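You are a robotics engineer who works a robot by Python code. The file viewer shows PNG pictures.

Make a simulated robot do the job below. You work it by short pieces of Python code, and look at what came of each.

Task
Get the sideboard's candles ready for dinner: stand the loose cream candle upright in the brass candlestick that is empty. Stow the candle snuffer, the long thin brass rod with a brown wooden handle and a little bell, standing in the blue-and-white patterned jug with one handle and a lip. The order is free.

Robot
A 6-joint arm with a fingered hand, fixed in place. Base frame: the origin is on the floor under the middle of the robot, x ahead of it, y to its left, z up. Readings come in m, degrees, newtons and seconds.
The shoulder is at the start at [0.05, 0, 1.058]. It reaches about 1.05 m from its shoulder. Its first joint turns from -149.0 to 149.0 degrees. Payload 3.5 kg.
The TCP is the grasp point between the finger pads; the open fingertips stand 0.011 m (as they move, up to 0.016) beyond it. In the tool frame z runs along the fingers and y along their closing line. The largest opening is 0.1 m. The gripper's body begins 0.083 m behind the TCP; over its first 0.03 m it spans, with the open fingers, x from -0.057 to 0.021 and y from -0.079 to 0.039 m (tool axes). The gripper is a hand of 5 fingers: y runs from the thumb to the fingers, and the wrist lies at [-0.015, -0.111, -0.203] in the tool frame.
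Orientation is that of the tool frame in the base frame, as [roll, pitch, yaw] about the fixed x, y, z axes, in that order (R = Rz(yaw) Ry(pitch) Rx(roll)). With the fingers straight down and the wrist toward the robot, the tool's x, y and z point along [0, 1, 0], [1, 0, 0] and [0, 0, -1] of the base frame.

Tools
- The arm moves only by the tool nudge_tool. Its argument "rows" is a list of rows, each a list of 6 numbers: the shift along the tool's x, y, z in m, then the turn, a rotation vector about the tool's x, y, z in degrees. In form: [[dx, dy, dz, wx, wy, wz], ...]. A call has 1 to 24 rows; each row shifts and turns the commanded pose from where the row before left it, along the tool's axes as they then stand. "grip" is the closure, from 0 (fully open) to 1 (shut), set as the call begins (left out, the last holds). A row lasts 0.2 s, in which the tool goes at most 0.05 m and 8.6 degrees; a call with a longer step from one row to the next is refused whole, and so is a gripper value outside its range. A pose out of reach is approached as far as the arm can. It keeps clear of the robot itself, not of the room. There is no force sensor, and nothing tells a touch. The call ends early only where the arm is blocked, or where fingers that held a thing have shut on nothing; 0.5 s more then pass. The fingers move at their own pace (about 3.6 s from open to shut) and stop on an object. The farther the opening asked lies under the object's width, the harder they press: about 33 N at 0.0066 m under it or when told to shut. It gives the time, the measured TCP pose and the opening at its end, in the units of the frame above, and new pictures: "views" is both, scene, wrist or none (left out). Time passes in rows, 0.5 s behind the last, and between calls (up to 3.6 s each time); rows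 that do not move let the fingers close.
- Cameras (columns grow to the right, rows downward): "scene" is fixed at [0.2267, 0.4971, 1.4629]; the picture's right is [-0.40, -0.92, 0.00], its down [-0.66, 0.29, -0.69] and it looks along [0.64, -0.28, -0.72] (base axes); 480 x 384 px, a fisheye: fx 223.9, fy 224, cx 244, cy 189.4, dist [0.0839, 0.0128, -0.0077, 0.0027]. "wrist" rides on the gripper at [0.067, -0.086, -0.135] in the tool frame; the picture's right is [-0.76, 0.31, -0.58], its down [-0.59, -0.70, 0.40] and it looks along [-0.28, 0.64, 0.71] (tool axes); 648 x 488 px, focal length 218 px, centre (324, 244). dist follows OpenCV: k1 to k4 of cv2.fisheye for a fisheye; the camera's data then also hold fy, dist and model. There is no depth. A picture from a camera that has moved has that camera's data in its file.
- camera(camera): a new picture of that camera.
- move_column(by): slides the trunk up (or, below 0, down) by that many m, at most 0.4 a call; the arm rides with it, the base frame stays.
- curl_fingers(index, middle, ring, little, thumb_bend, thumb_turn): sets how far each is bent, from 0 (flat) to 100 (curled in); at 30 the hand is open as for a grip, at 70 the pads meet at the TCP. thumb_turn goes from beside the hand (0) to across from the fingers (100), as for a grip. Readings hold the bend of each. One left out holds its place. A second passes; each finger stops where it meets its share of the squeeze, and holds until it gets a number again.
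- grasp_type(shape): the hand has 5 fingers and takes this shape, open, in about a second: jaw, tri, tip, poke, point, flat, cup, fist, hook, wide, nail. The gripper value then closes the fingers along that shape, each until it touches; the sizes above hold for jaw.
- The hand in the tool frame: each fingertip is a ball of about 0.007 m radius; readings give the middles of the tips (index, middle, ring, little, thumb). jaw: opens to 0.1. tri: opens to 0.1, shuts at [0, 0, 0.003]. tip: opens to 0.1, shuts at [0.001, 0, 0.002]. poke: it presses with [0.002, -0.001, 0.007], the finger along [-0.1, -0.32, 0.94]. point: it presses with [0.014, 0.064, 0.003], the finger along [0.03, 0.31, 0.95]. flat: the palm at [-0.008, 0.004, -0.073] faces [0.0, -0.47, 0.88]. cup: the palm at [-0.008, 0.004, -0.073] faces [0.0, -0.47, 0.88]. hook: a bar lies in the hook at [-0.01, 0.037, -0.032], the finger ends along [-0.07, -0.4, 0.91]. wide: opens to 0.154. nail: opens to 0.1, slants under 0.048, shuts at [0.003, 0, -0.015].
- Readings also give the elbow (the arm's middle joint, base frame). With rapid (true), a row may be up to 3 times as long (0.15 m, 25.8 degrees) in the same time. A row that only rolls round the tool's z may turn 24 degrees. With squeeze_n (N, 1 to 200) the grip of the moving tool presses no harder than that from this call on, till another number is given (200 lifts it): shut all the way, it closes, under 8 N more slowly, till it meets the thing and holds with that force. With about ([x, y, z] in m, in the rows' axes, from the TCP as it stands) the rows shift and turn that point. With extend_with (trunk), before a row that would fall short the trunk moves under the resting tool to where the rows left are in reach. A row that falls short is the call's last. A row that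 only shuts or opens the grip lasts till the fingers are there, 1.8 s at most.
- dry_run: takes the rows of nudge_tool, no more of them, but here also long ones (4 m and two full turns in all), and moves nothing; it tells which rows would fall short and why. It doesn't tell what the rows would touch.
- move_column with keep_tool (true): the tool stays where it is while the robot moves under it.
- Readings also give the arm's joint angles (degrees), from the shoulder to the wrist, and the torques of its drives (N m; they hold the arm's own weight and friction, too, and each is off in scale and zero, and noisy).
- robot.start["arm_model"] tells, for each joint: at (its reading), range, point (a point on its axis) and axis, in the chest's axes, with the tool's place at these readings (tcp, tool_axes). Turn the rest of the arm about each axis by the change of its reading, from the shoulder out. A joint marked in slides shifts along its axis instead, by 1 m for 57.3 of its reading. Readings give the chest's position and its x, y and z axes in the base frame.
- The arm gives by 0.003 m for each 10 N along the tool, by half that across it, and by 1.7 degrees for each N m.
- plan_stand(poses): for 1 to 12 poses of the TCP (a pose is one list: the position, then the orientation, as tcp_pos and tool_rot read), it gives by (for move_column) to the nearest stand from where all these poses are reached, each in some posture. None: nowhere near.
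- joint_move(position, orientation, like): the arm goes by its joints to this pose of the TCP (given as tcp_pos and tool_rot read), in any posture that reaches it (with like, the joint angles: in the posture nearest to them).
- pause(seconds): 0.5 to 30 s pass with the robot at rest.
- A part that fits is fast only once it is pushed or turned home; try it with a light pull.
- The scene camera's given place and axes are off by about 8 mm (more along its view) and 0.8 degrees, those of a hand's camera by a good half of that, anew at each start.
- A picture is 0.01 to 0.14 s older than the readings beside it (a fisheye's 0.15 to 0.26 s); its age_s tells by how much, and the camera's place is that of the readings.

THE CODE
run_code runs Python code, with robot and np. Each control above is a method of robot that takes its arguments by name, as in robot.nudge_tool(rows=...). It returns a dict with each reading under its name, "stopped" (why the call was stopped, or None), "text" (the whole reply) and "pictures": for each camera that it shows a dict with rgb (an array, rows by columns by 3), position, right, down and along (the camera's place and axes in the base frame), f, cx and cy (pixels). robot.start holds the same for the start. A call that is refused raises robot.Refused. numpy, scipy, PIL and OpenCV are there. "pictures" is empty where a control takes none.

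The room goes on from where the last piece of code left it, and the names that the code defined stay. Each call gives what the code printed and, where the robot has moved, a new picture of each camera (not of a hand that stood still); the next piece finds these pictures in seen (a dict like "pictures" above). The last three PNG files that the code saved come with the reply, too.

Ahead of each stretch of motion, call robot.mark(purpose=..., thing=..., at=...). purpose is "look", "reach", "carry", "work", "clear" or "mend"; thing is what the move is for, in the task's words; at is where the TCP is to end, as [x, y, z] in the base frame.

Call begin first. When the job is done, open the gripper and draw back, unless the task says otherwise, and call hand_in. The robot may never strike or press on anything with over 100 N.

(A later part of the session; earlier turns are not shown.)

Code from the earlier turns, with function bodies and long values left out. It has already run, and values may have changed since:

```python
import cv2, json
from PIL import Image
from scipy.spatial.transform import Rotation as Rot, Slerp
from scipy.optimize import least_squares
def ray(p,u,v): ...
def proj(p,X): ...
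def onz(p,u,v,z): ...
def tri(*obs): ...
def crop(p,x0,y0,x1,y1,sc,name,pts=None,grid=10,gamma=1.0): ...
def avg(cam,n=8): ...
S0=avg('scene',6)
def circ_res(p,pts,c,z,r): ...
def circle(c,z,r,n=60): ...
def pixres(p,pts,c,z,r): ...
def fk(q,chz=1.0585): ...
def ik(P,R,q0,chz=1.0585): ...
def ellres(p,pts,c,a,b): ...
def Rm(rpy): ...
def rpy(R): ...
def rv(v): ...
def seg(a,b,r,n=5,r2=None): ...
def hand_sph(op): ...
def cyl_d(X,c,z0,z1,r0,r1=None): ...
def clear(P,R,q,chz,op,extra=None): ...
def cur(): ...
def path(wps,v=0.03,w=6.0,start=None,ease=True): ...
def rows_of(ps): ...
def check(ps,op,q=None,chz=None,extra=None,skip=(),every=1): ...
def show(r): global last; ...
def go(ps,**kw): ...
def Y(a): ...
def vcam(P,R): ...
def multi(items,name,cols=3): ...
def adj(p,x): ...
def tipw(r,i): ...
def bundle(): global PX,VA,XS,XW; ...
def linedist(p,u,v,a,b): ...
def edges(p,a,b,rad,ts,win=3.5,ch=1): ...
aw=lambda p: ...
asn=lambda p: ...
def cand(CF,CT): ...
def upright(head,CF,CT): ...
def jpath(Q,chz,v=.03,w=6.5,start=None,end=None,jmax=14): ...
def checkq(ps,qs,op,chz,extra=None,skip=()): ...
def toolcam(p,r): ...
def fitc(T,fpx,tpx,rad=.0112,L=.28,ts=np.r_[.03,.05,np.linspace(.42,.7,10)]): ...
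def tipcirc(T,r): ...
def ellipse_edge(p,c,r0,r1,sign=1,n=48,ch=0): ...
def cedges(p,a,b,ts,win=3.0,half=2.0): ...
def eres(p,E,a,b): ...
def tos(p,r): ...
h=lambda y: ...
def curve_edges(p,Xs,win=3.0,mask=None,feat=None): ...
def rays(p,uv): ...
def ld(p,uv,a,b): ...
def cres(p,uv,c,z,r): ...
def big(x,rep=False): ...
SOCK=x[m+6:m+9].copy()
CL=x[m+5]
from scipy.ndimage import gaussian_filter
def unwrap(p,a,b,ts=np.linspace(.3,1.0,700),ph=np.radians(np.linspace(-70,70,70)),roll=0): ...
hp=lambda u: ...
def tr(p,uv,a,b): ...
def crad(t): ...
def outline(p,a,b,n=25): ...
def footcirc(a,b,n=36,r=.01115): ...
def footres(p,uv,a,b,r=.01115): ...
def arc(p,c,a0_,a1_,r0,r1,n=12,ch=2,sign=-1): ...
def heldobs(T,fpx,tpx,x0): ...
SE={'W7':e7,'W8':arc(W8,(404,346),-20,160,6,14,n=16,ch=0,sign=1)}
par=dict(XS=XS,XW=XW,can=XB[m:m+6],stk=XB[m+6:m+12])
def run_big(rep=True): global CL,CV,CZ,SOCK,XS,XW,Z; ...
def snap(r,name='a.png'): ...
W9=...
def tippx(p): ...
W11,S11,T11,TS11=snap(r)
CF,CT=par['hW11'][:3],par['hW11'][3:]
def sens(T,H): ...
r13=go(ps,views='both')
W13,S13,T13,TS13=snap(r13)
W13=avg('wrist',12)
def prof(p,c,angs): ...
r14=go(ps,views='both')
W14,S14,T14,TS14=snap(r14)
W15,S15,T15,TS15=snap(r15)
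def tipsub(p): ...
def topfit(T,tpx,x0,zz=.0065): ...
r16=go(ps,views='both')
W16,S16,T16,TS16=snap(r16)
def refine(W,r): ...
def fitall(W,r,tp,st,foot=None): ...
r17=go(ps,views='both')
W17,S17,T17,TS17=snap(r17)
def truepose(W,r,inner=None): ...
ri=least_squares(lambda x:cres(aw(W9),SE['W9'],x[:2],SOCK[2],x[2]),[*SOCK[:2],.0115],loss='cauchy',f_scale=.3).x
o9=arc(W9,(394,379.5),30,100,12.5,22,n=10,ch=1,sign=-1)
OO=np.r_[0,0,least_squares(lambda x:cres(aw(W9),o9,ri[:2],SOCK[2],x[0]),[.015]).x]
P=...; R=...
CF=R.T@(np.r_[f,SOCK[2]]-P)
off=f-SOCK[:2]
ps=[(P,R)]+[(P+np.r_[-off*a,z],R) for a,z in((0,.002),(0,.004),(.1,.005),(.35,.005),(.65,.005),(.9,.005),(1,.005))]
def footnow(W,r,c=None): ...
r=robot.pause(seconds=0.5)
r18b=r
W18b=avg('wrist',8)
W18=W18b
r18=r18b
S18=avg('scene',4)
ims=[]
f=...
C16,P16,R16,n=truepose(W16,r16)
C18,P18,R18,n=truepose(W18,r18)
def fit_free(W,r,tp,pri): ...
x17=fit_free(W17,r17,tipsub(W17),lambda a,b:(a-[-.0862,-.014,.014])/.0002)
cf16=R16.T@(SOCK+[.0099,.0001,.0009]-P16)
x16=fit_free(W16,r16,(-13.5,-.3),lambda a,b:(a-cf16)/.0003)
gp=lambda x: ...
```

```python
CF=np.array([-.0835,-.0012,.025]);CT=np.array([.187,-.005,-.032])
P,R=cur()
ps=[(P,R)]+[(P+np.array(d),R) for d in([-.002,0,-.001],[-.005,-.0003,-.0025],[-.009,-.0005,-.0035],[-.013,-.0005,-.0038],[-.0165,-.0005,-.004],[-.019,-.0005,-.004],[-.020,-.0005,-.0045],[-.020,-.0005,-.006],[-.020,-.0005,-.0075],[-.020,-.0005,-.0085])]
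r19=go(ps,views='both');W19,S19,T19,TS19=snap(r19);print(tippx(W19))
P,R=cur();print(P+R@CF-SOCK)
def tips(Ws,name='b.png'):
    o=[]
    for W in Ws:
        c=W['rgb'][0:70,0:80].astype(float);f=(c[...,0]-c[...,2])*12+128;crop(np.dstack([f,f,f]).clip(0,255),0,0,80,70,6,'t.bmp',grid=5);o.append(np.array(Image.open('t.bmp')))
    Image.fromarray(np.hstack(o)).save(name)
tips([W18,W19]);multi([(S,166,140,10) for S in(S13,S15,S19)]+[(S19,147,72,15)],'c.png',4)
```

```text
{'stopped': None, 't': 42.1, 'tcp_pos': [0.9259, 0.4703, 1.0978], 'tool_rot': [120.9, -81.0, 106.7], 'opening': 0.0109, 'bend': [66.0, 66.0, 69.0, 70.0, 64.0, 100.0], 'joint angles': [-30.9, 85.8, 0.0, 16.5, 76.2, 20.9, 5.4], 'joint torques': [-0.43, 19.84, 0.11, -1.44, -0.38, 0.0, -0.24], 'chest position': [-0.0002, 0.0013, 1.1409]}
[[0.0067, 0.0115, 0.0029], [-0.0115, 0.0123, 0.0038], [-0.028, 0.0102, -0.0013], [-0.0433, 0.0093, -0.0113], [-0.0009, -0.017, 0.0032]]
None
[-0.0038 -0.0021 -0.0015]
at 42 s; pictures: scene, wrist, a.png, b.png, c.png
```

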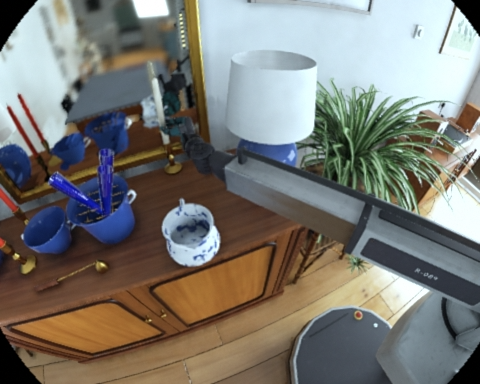

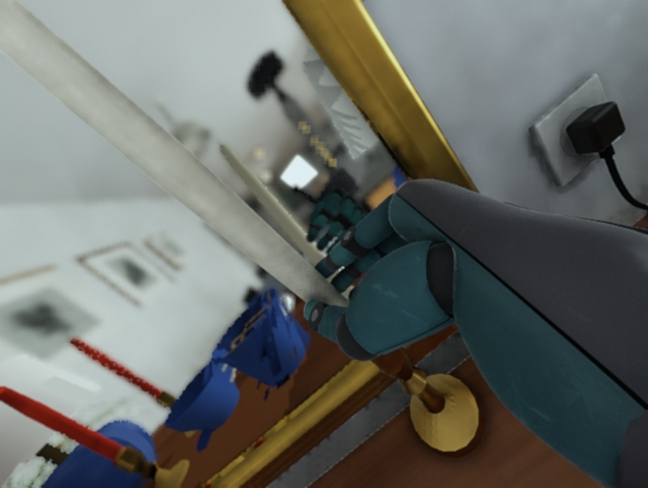

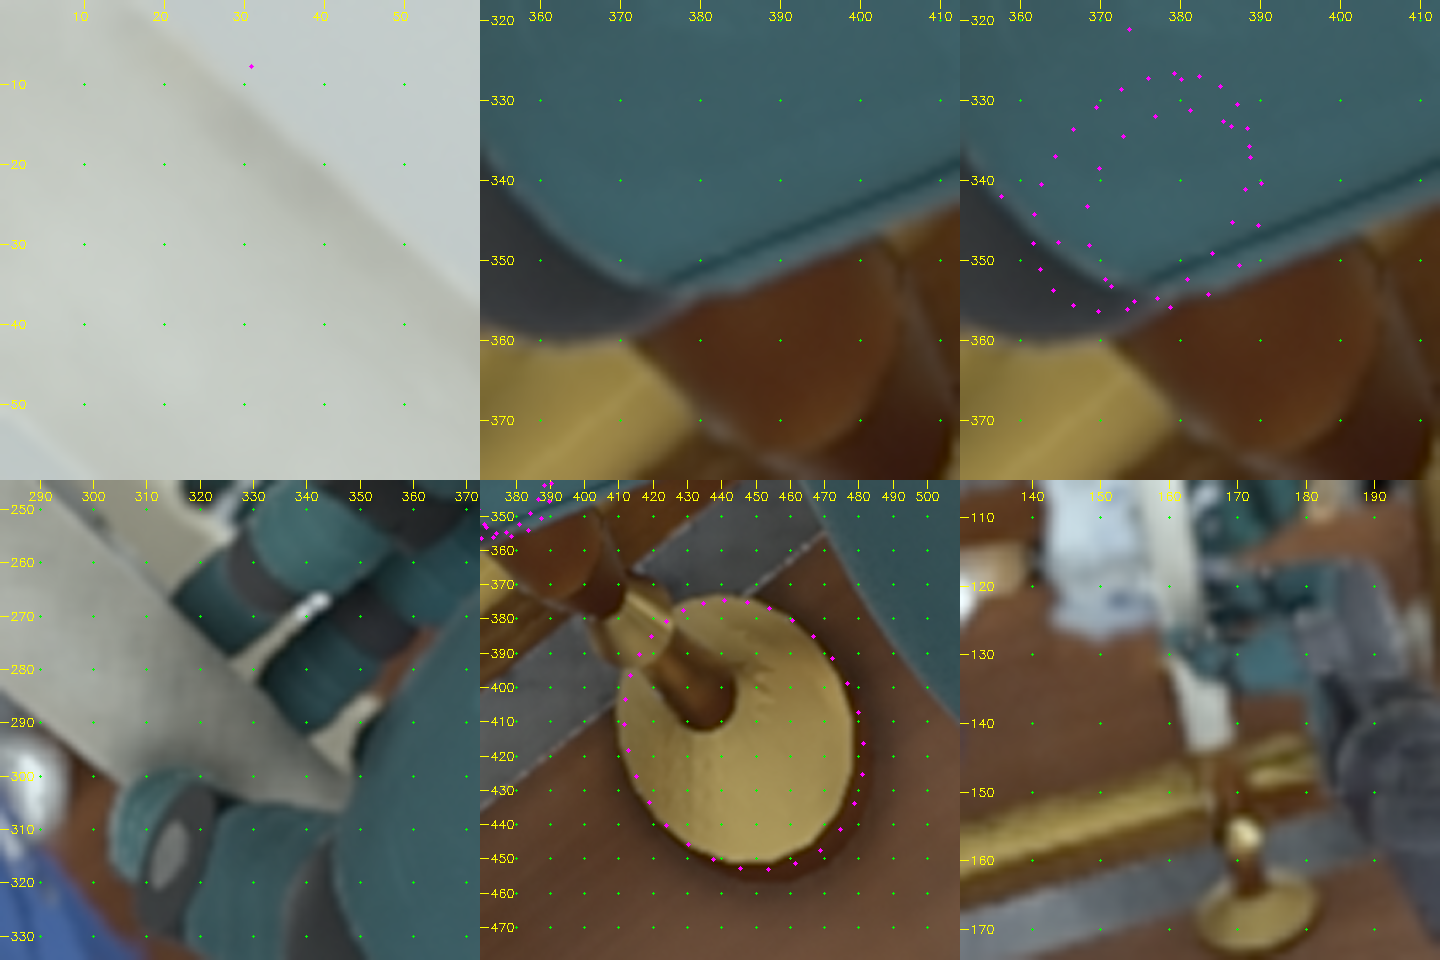

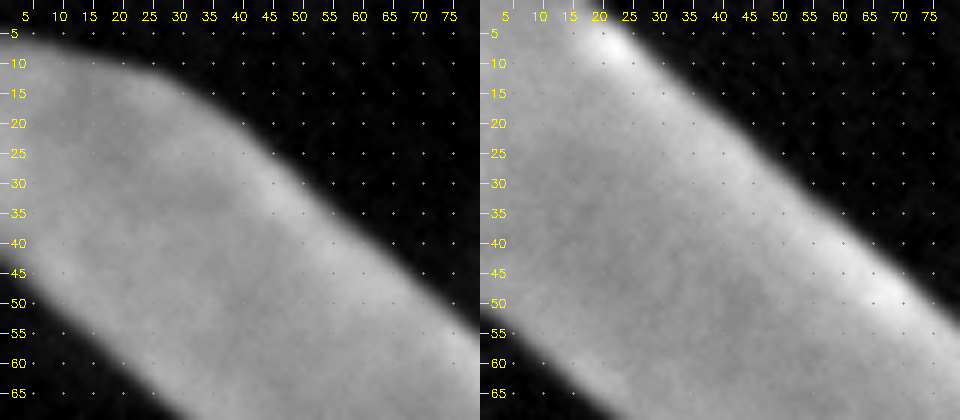

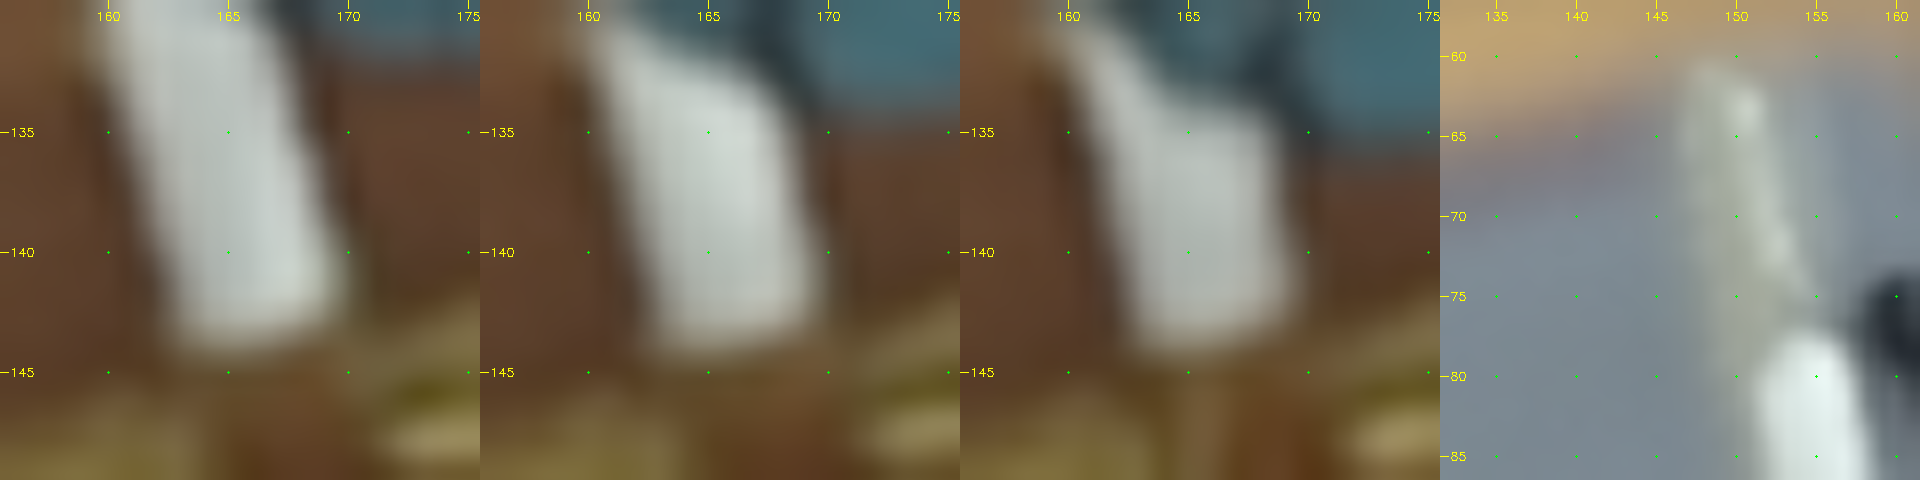

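```python
P,R=cur();GP=np.array([0,-.003,.0065]);ax=P+R@GP-SOCK;ax/=np.linalg.norm(ax);k=np.cross(ax,[0,0,1.]);ang=np.arcsin(np.linalg.norm(k));k/=np.linalg.norm(k);print(ax,np.degrees(ang))
ps=[]
for u in (1-np.cos(np.linspace(0,np.pi,11)))/2:
    Q_=Rot.from_rotvec(k*(ang-.01)*u).as_matrix();ps.append((SOCK+Q_@(P-SOCK)+[0,0,-.002*u*u],Q_@R))
check(ps,.02,every=3)
d=robot.dry_run(rows=rows_of(ps));print(d['text'])
if d['text'].startswith('every'):
    r20=go(ps,views='both');W20,S20,T20,TS20=snap(r20);print(tippx(W20))
    P,R=cur();print(P+R@GP-SOCK)
    multi([(S,166,140,10) for S in(S13,S20)]+[(S13,147,72,15),(S20,147,72,15)],'c.png',4)
```

```text
[-0.2522 -0.0226  0.9674] 14.667030388035574
0 [0.926 0.47  1.098] [-30.9  85.8  16.5  76.   20.9   5.6]  [(0.042, 'boom', 'shade'), (0.044, 'fing', 'stick'), (0.05, 'fing', 'wall')]
3 [0.93  0.471 1.099] [-30.8  86.7  16.7  86.6  20.1  -4.4]  [(0.04, 'boom', 'shade'), (0.045, 'fing', 'stick'), (0.046, 'fing', 'wall')]
6 [0.939 0.472 1.1  ] [-30.4  88.6  17.2 109.9  20.8 -26.3]  [(0.034, 'boom', 'shade'), (0.038, 'fing', 'wall'), (0.039, 'wrist', 'shade')]
9 [0.946 0.472 1.099] [-30.2  89.9  17.6 124.1  23.  -39.5]  [(0.031, 'boom', 'shade'), (0.031, 'fing', 'wall'), (0.039, 'wrist', 'shade')]
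10 [0.947 0.472 1.099] [-30.1  90.   17.7 125.   23.2 -40.3]  [(0.03, 'fing', 'wall'), (0.031, 'boom', 'shade'), (0.039, 'wrist', 'shade')]
every row is in reach
fingertips at the last pose, as now bent (base frame): [[0.958, 0.469, 1.102], [0.955, 0.466, 1.085], [0.948, 0.461, 1.071], [0.938, 0.452, 1.059], [0.935, 0.487, 1.097]]
{'stopped': None, 't': 44.5, 'tcp_pos': [0.9469, 0.4732, 1.1009], 'tool_rot': [-174.0, -74.9, 43.0], 'opening': 0.0109, 'bend': [65.0, 67.0, 70.0, 70.0, 64.0, 100.0], 'joint angles': [-30.1, 90.2, 0.0, 17.7, 125.8, 23.0, -41.4], 'joint torques': [-1.2, 17.36, -0.2, 0.82, -0.03, -0.19, -0.43], 'chest position': [-0.0005, 0.001, 1.1409]}
[[0.0058, 0.0131, 0.0031], [-0.0111, 0.0106, 0.003], [-0.0268, 0.0089, -0.0008], [-0.0433, 0.0093, -0.0113], [0.001, -0.0163, 0.0027]]
None
[-0.0008  0.001   0.0846]
at 45 s; pictures: scene, wrist, a.png, c.png
```

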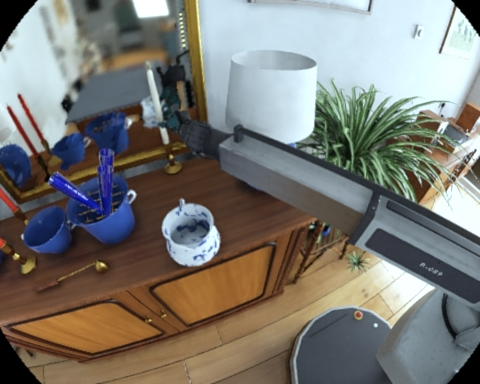

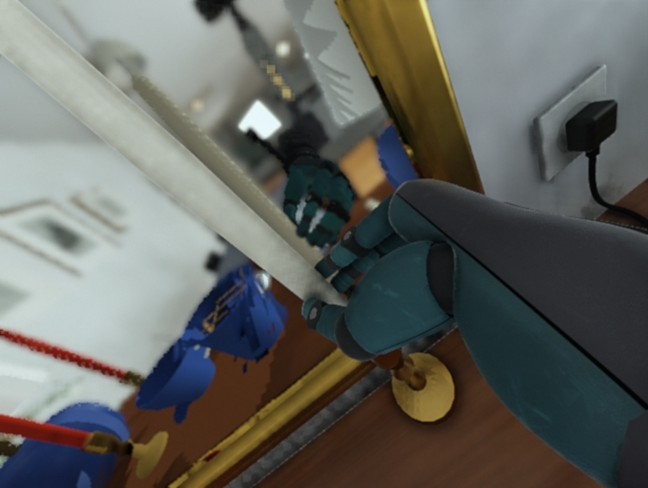

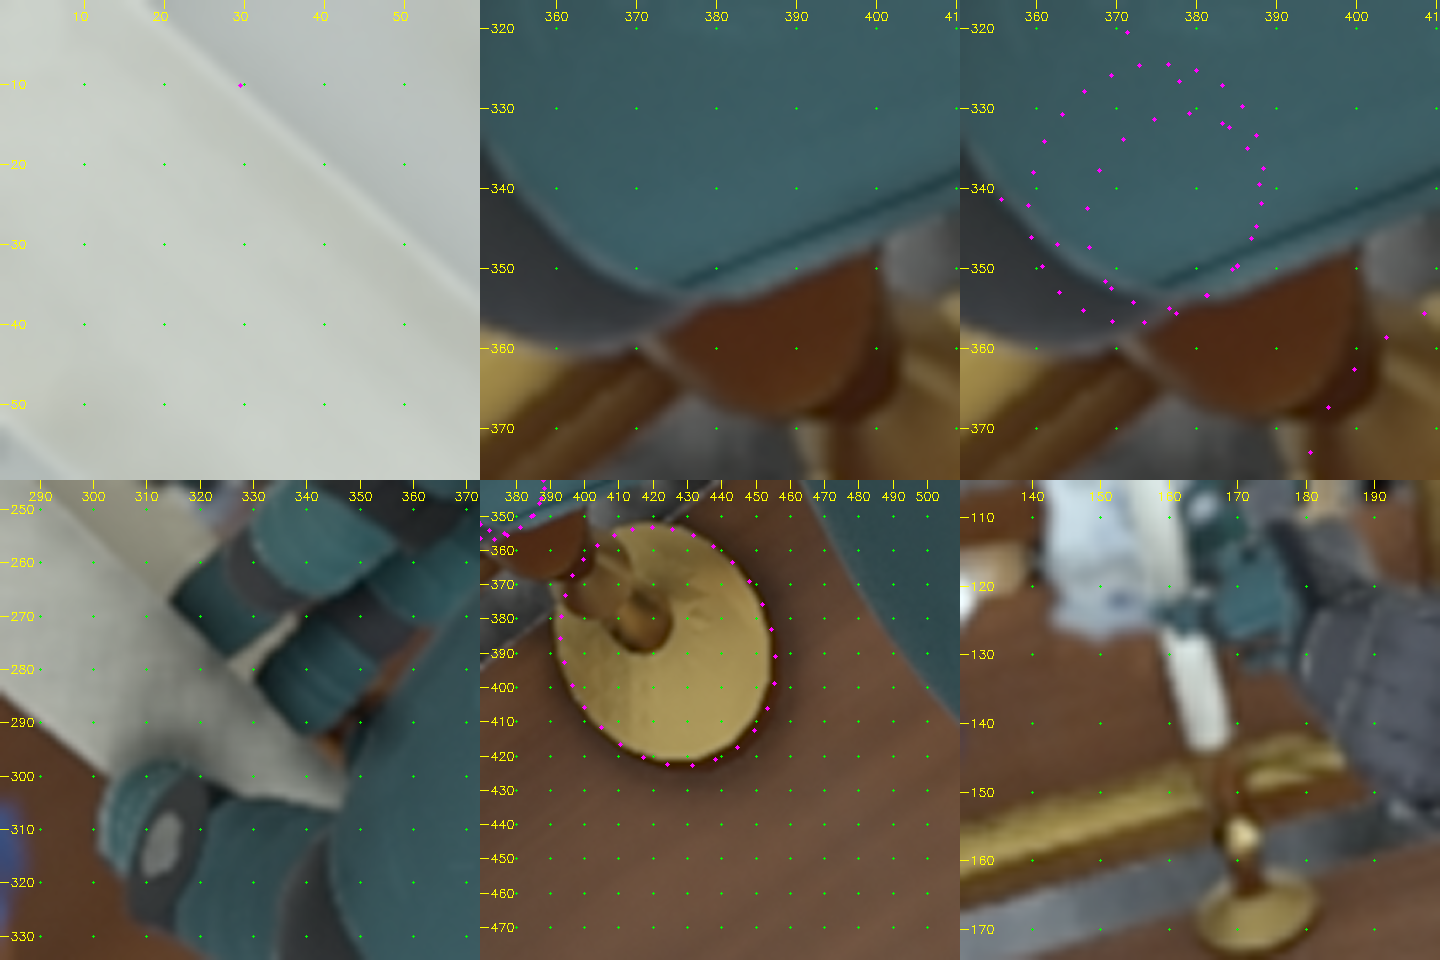

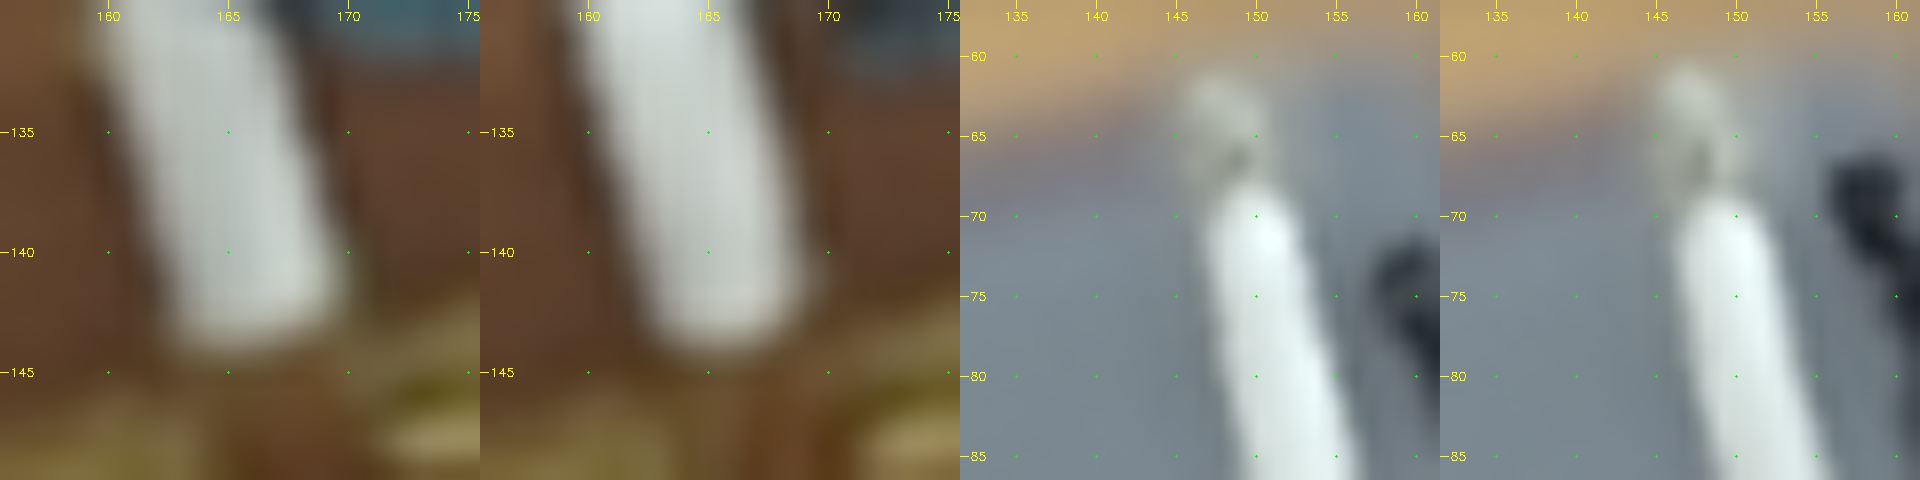

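```python
def cornerw(W):
    f=gaussian_filter((W['rgb'][...,0]-W['rgb'][...,2]).astype(float),1.0);o=[]
    for v in(30,70,110):
        row=f[v,:190];th=(row.max()+np.median(row[row<row.mean()]))/2;i=np.nonzero(row>th)[0];j=np.nonzero(np.diff(i)>1)[0];o.append((int(i[0]),int(i[j[0]] if len(j) else i[-1])))
    return o
P,R=cur();ps=[]
for u in (1-np.cos(np.linspace(0,np.pi,7)))/2:
    Q_=rv([0,-3.5*u,0]);ps.append((SOCK+Q_@(P-SOCK)+[0,0,.0036*u],Q_@R))
r21=go(ps,views='both');W21,S21,T21,TS21=snap(r21)
for W in(W18,W19,W20,W21): print(cornerw(W))
tips([W18,W20,W21])
```

```text
{'stopped': None, 't': 46.1, 'tcp_pos': [0.9417, 0.4738, 1.1009], 'tool_rot': [178.0, -77.1, 50.6], 'opening': 0.0108, 'bend': [65.0, 66.0, 70.0, 70.0, 64.0, 100.0], 'joint angles': [-30.3, 89.4, 0.0, 17.3, 116.7, 21.4, -33.0], 'joint torques': [-0.53, 23.95, -0.52, -0.19, -0.56, -0.79, -0.11], 'chest position': [0.0003, 0.0015, 1.1408]}
[[0.0058, 0.0131, 0.0031], [-0.012, 0.012, 0.0041], [-0.0268, 0.0089, -0.0008], [-0.0433, 0.0093, -0.0113], [0.0002, -0.0158, 0.0025]]
[(0, 49), (33, 95), (77, 143)]
[(0, 51), (25, 97), (71, 143)]
[(0, 52), (22, 142), (72, 80)]
[(0, 47), (19, 92), (69, 86)]
at 46 s; pictures: scene, wrist, a.png, b.png
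```

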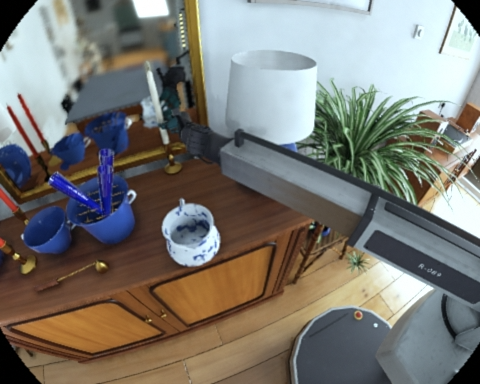

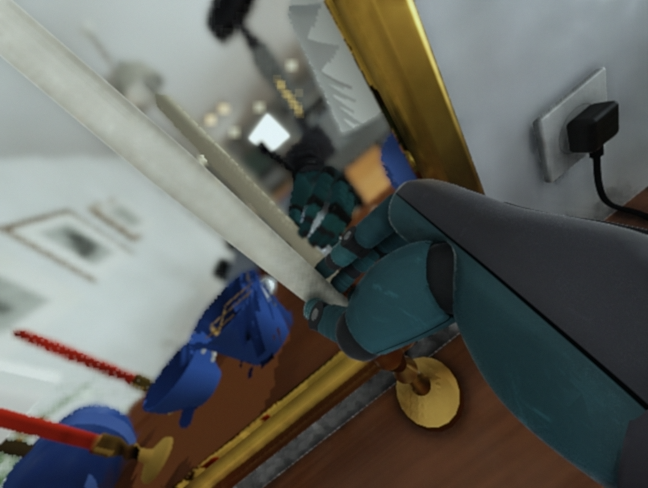

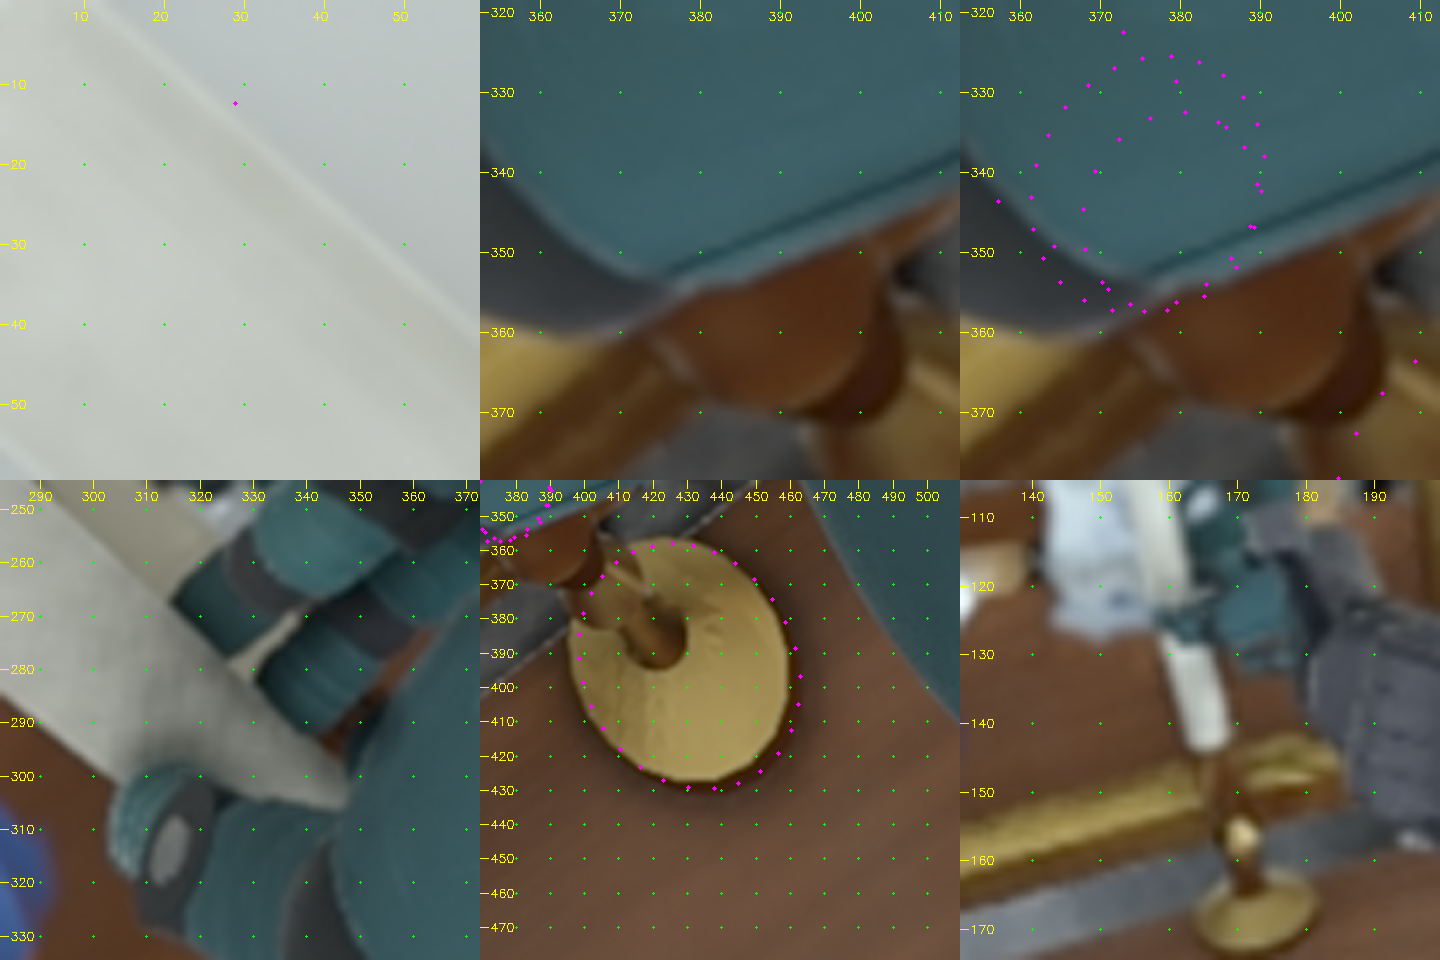

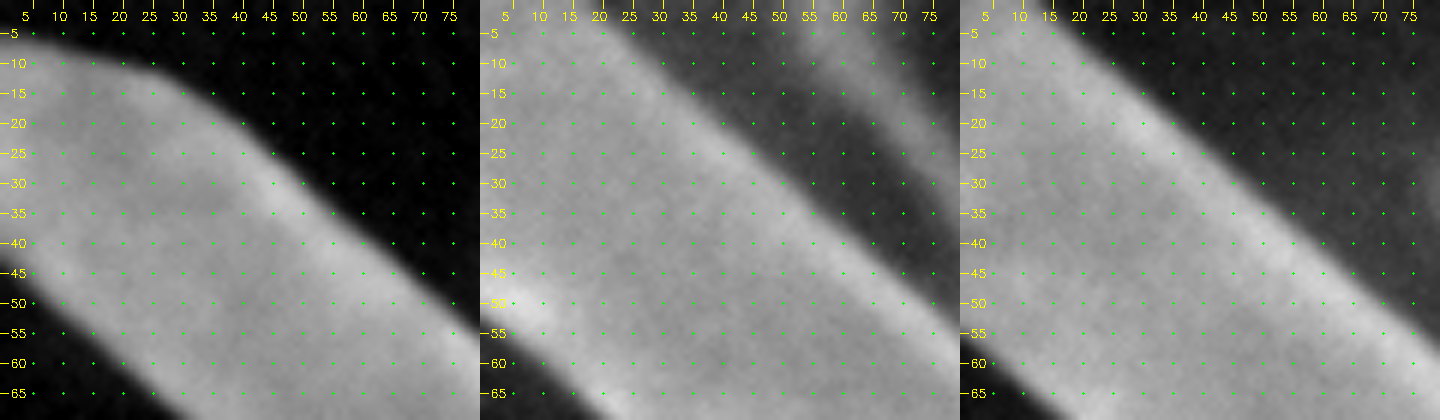

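```python
P,R=cur()
ps=[(P,R)]+[(P+np.array(d),R) for d in([-.0008,0,.0004],[-.0015,0,.0004],[-.0015,0,-.0005],[-.0015,0,-.002],[-.0012,0,-.0035])]
r22=go(ps,views='both');W22,S22,T22,TS22=snap(r22)
multi([(S,170,156,20) for S in(S0,S13,S18,S19,S20,S22)],'b.png')
```

```text
{'stopped': None, 't': 47.5, 'tcp_pos': [0.9405, 0.4743, 1.1005], 'tool_rot': [177.9, -77.2, 50.8], 'opening': 0.0108, 'bend': [65.0, 66.0, 70.0, 70.0, 64.0, 100.0], 'joint angles': [-30.3, 89.2, 0.0, 17.3, 115.8, 21.2, -32.0], 'joint torques': [-0.34, 17.62, 0.06, 0.56, -0.35, -0.08, -0.32], 'chest position': [-0.0005, 0.0012, 1.141]}
[[0.0058, 0.0131, 0.0031], [-0.0112, 0.0122, 0.0043], [-0.0268, 0.0089, -0.0008], [-0.0433, 0.0093, -0.0113], [0.0002, -0.0158, 0.0025]]
at 47 s; pictures: scene, wrist, a.png, b.png
```

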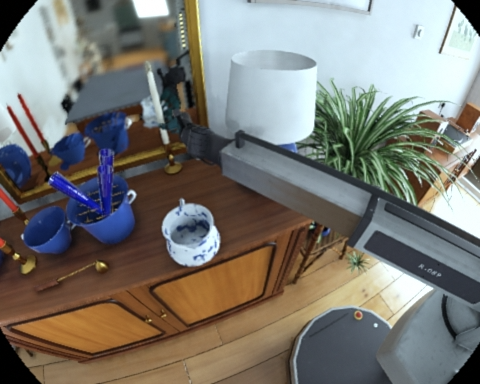

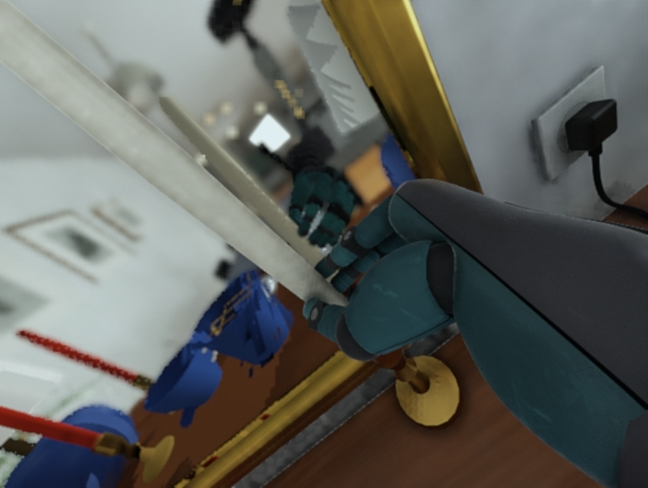

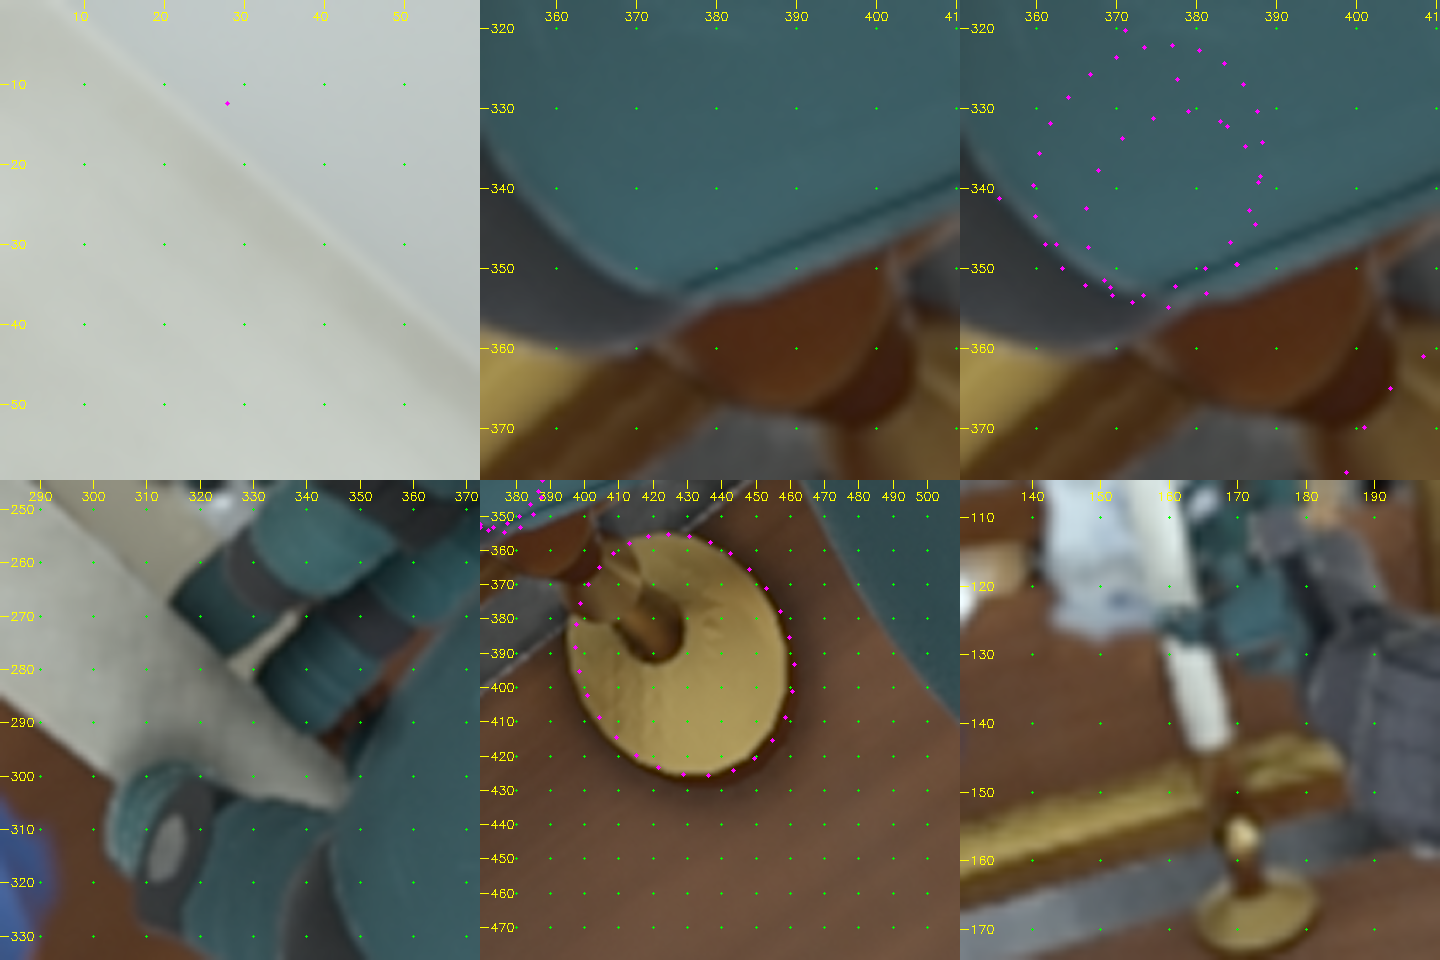

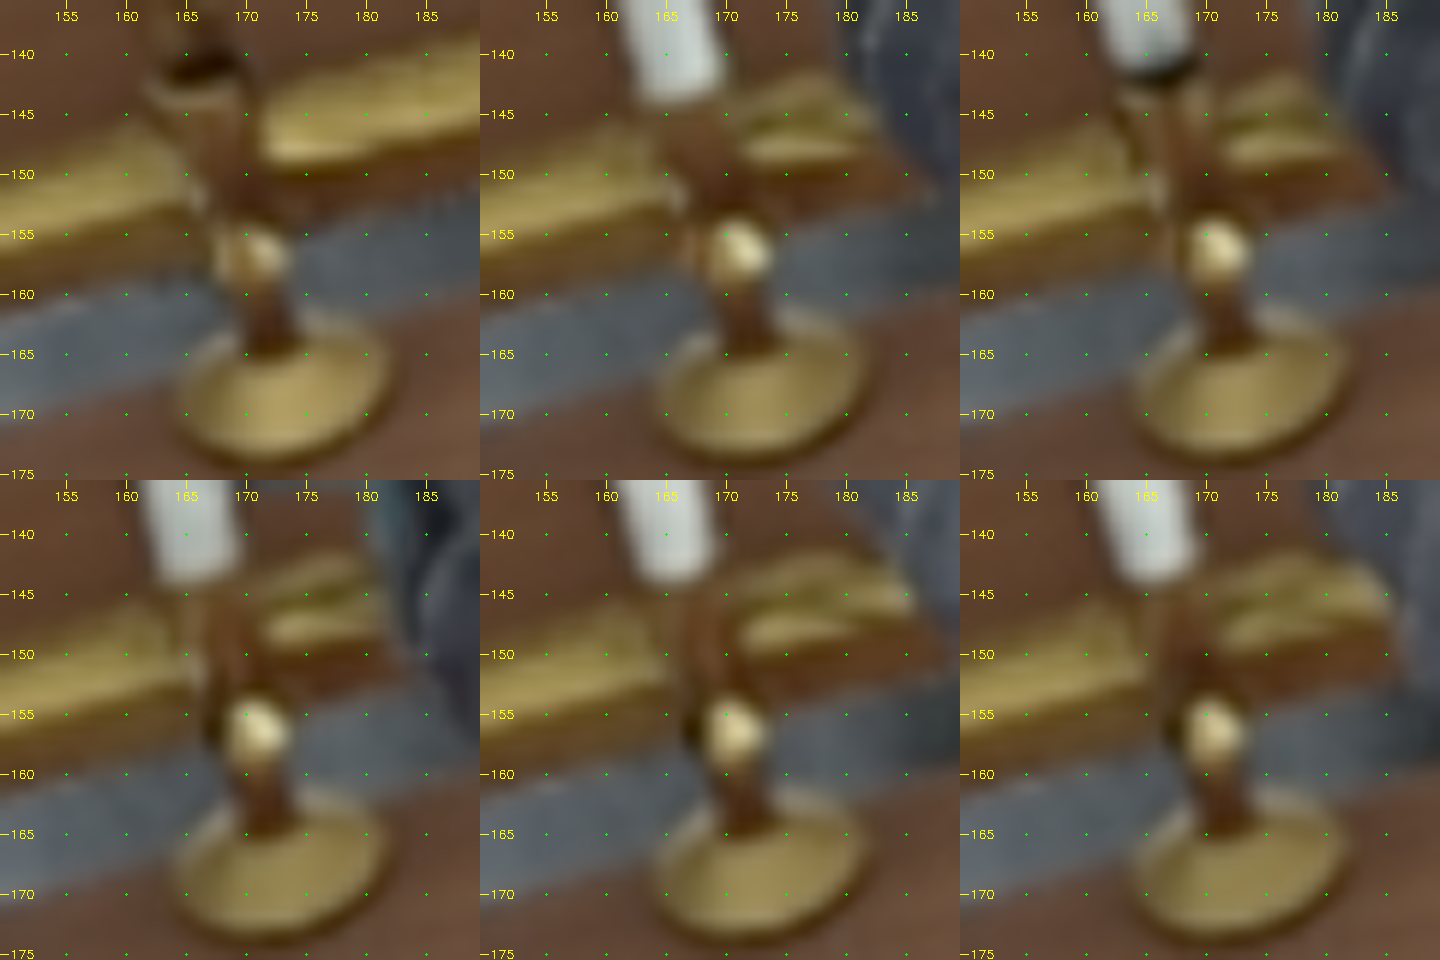

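```python
P,R=cur();R13=Rm(r13['tool_rot']);R17=Rm(r17['tool_rot'])
Rt=Slerp([0,1],Rot.from_matrix([R13,R17]))(.35).as_matrix();G0=P+R@GP;G1=np.r_[SOCK[:2]+[-.001,.0012],G0[2]+.0003];print(G0-SOCK,G1-SOCK)
sl=Slerp([0,1],Rot.from_matrix([R,Rt]));ps=[]
for u in (1-np.cos(np.linspace(0,np.pi,7)))/2:
    Rn=sl(u).as_matrix();ps.append((G0+(G1-G0)*u-Rn@GP,Rn))
r23=go(ps,views='both');CF=np.array([-.0855,-.01,.017]);CT=np.array([.187,.01,-.019]);W23,S23,T23,TS23=snap(r23);print(tippx(W23))
W23=avg('wrist',12);crop(W23,360,338,410,382,24,'b.png',grid=5,gamma=.9)
```

```text
[-0.0071  0.0021  0.0844] [-0.001   0.0012  0.0847]
{'stopped': None, 't': 48.8, 'tcp_pos': [0.9432, 0.4729, 1.0997], 'tool_rot': [141.2, -81.4, 86.3], 'opening': 0.0108, 'bend': [65.0, 67.0, 70.0, 70.0, 64.0, 100.0], 'joint angles': [-30.3, 86.9, 0.0, 17.4, 87.7, 20.0, -5.0], 'joint torques': [-0.64, 18.7, 0.01, -0.16, -0.46, -0.08, -0.37], 'chest position': [-0.0004, 0.0012, 1.1409]}
[[0.0058, 0.0131, 0.0031], [-0.0111, 0.0111, 0.0042], [-0.0268, 0.0089, -0.0008], [-0.0433, 0.0093, -0.0113], [0.0015, -0.016, 0.0033]]
(24, 27)
at 49 s; pictures: scene, wrist, a.png, b.png
```

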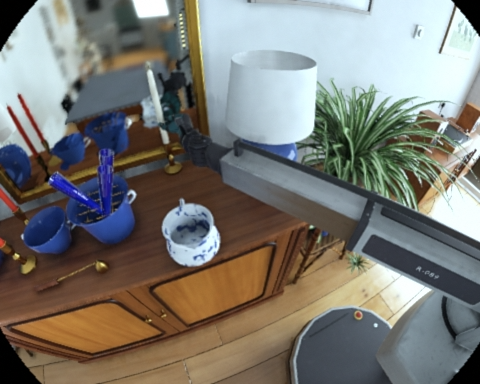

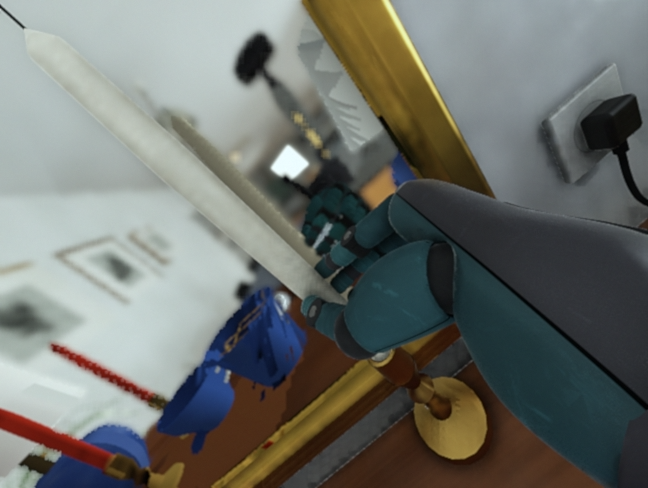

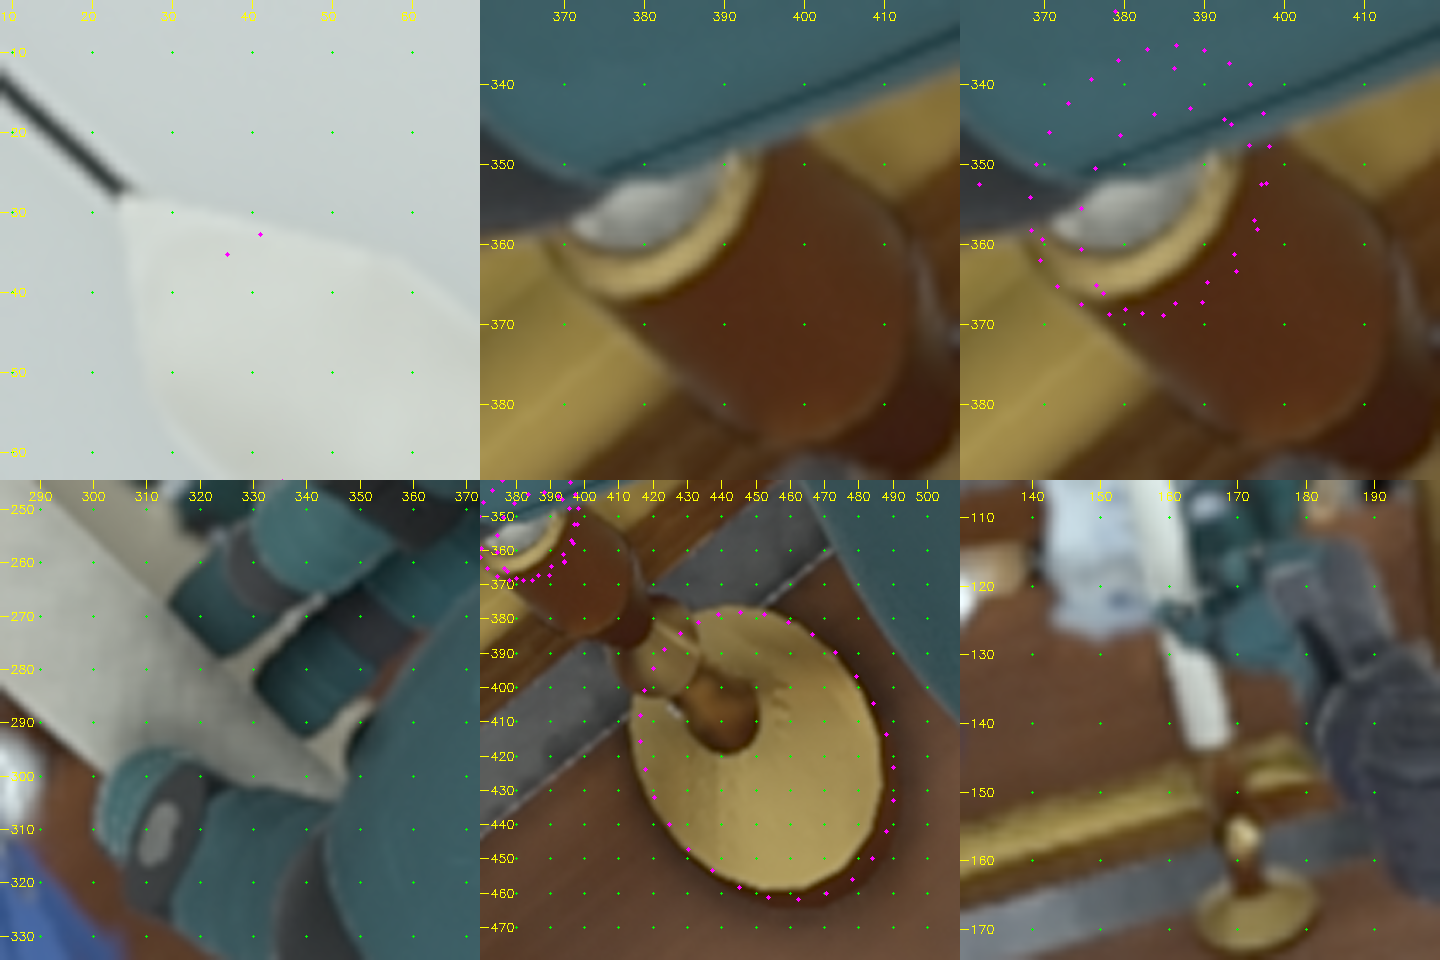

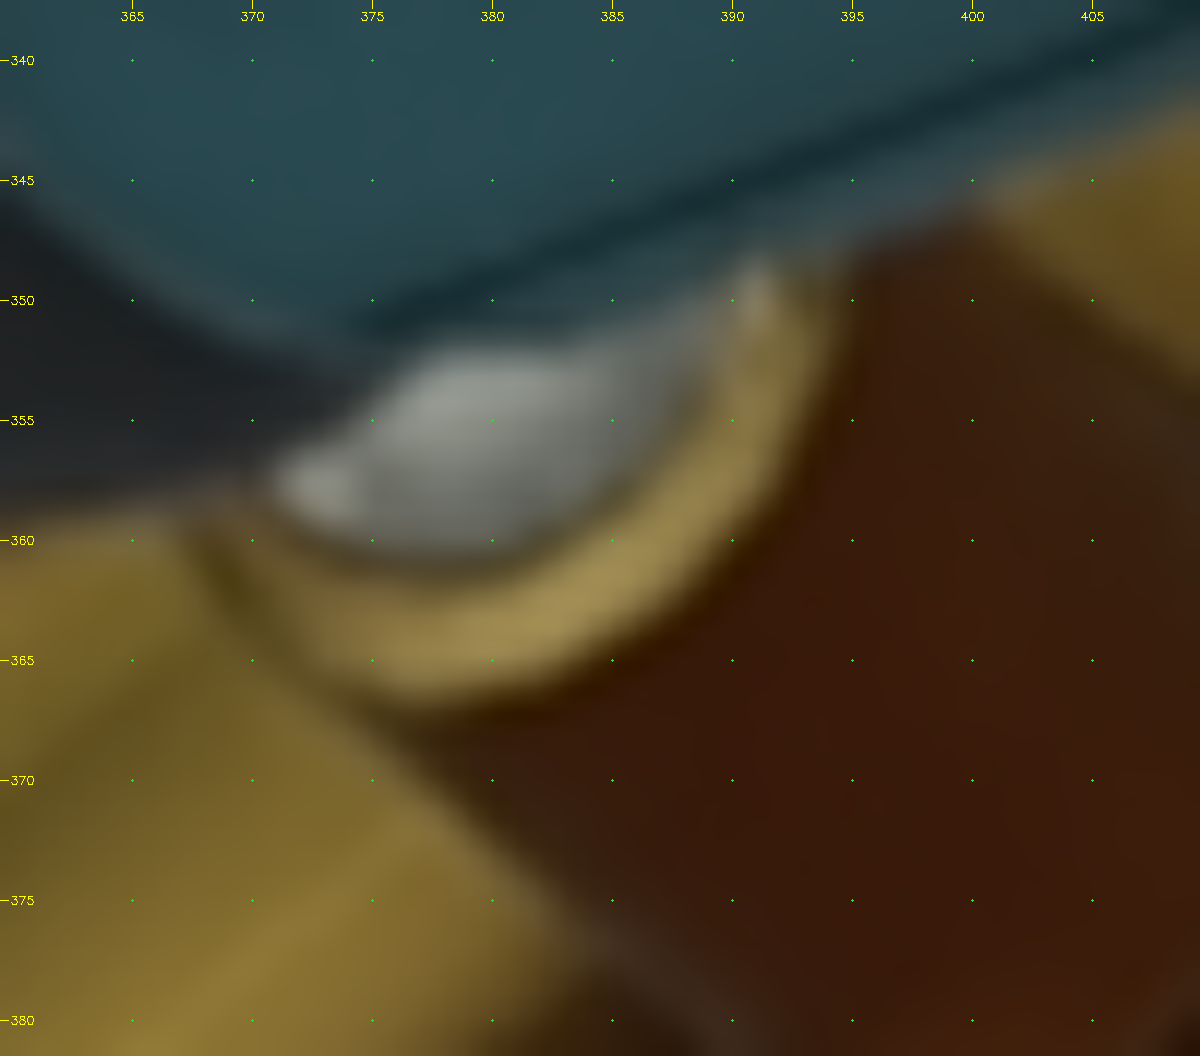

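```python
def plugpose(W,Wref,Cref):
    # refine camera rotation/position from the wall plug and plate against a reference picture
    g=lambda w:cv2.cvtColor(w['rgb'].clip(0,255).astype(np.uint8),cv2.COLOR_RGB2GRAY)
    mk=np.zeros((488,648),np.uint8);mk[50:200,530:640]=255
    p0=cv2.goodFeaturesToTrack(g(Wref),20,.03,6,mask=mk);p1,st_,_=cv2.calcOpticalFlowPyrLK(g(Wref),g(W),p0,None,winSize=(15,15))
    p0=p0[st_>0];p1=p1[st_>0];d=rays(Cref,p0);X=Cref['position']+d*((.995-Cref['position'][0])/d[:,0])[:,None]
    print('plug res',np.median(proj(aw(W),X)-p1,axis=0))
C14=truepose(W14,r14)[0];plugpose(W23,W14,C14);plugpose(W13,W14,C14);print(proj(truepose(W13,r13)[0],[.995,.16,1.0])-proj(aw(W13),[.995,.16,1.0]))
def stickxy(W):
    C=aw(W);xy=SOCK[:2]+[.001,.002]
    for win in(4,2):
        c=proj(C,[*xy,par['stk'][4]])[0]
        Fe=curve_edges(C,circle(xy,par['stk'][4],par['stk'][5],50),win,lambda u,v:not(u<c[0]-10 and v<c[1]-5))
        xy=least_squares(lambda x:cres(C,Fe,x,par['stk'][4],par['stk'][5]),xy,loss='soft_l1',f_scale=.5).x
    return xy
for nm,W in (('11',W11),('13',W13),('14',W14),('15',W15),('16',W16),('17',W17),('18',W18),('19',W19),('20',W20),('21',W21),('22',W22),('23',W23)): print(nm,stickxy(W)-SOCK[:2])
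Oe=arc(W23,(380,350),10,110,11,21,n=10,ch=1,sign=-1);print(least_squares(lambda x:cres(aw(W23),Oe,x,SOCK[2],OO[2]),SOCK[:2]).x-SOCK[:2])
multi([(S,149,70,10) for S in(S13,S14,S17,S20,S23)],'a.png')
```

```text
plug res [1.2997 0.4032]
plug res [-3.4041 -0.5753]
[[1.6193 0.9562]]
11 [ 0.0002 -0.0004]
13 [-0.0021  0.0001]
14 [0.0014 0.    ]
15 [0.0008 0.0003]
16 [0.0012 0.0007]
17 [0.0004 0.001 ]
18 [0.0012 0.0013]
19 [0.0026 0.0012]
20 [0.002  0.0007]
21 [0.0032 0.0016]
22 [0.0015 0.0019]
23 [0.003  0.0013]
[0.0037 0.0013]
at 49 s; pictures: a.png
```

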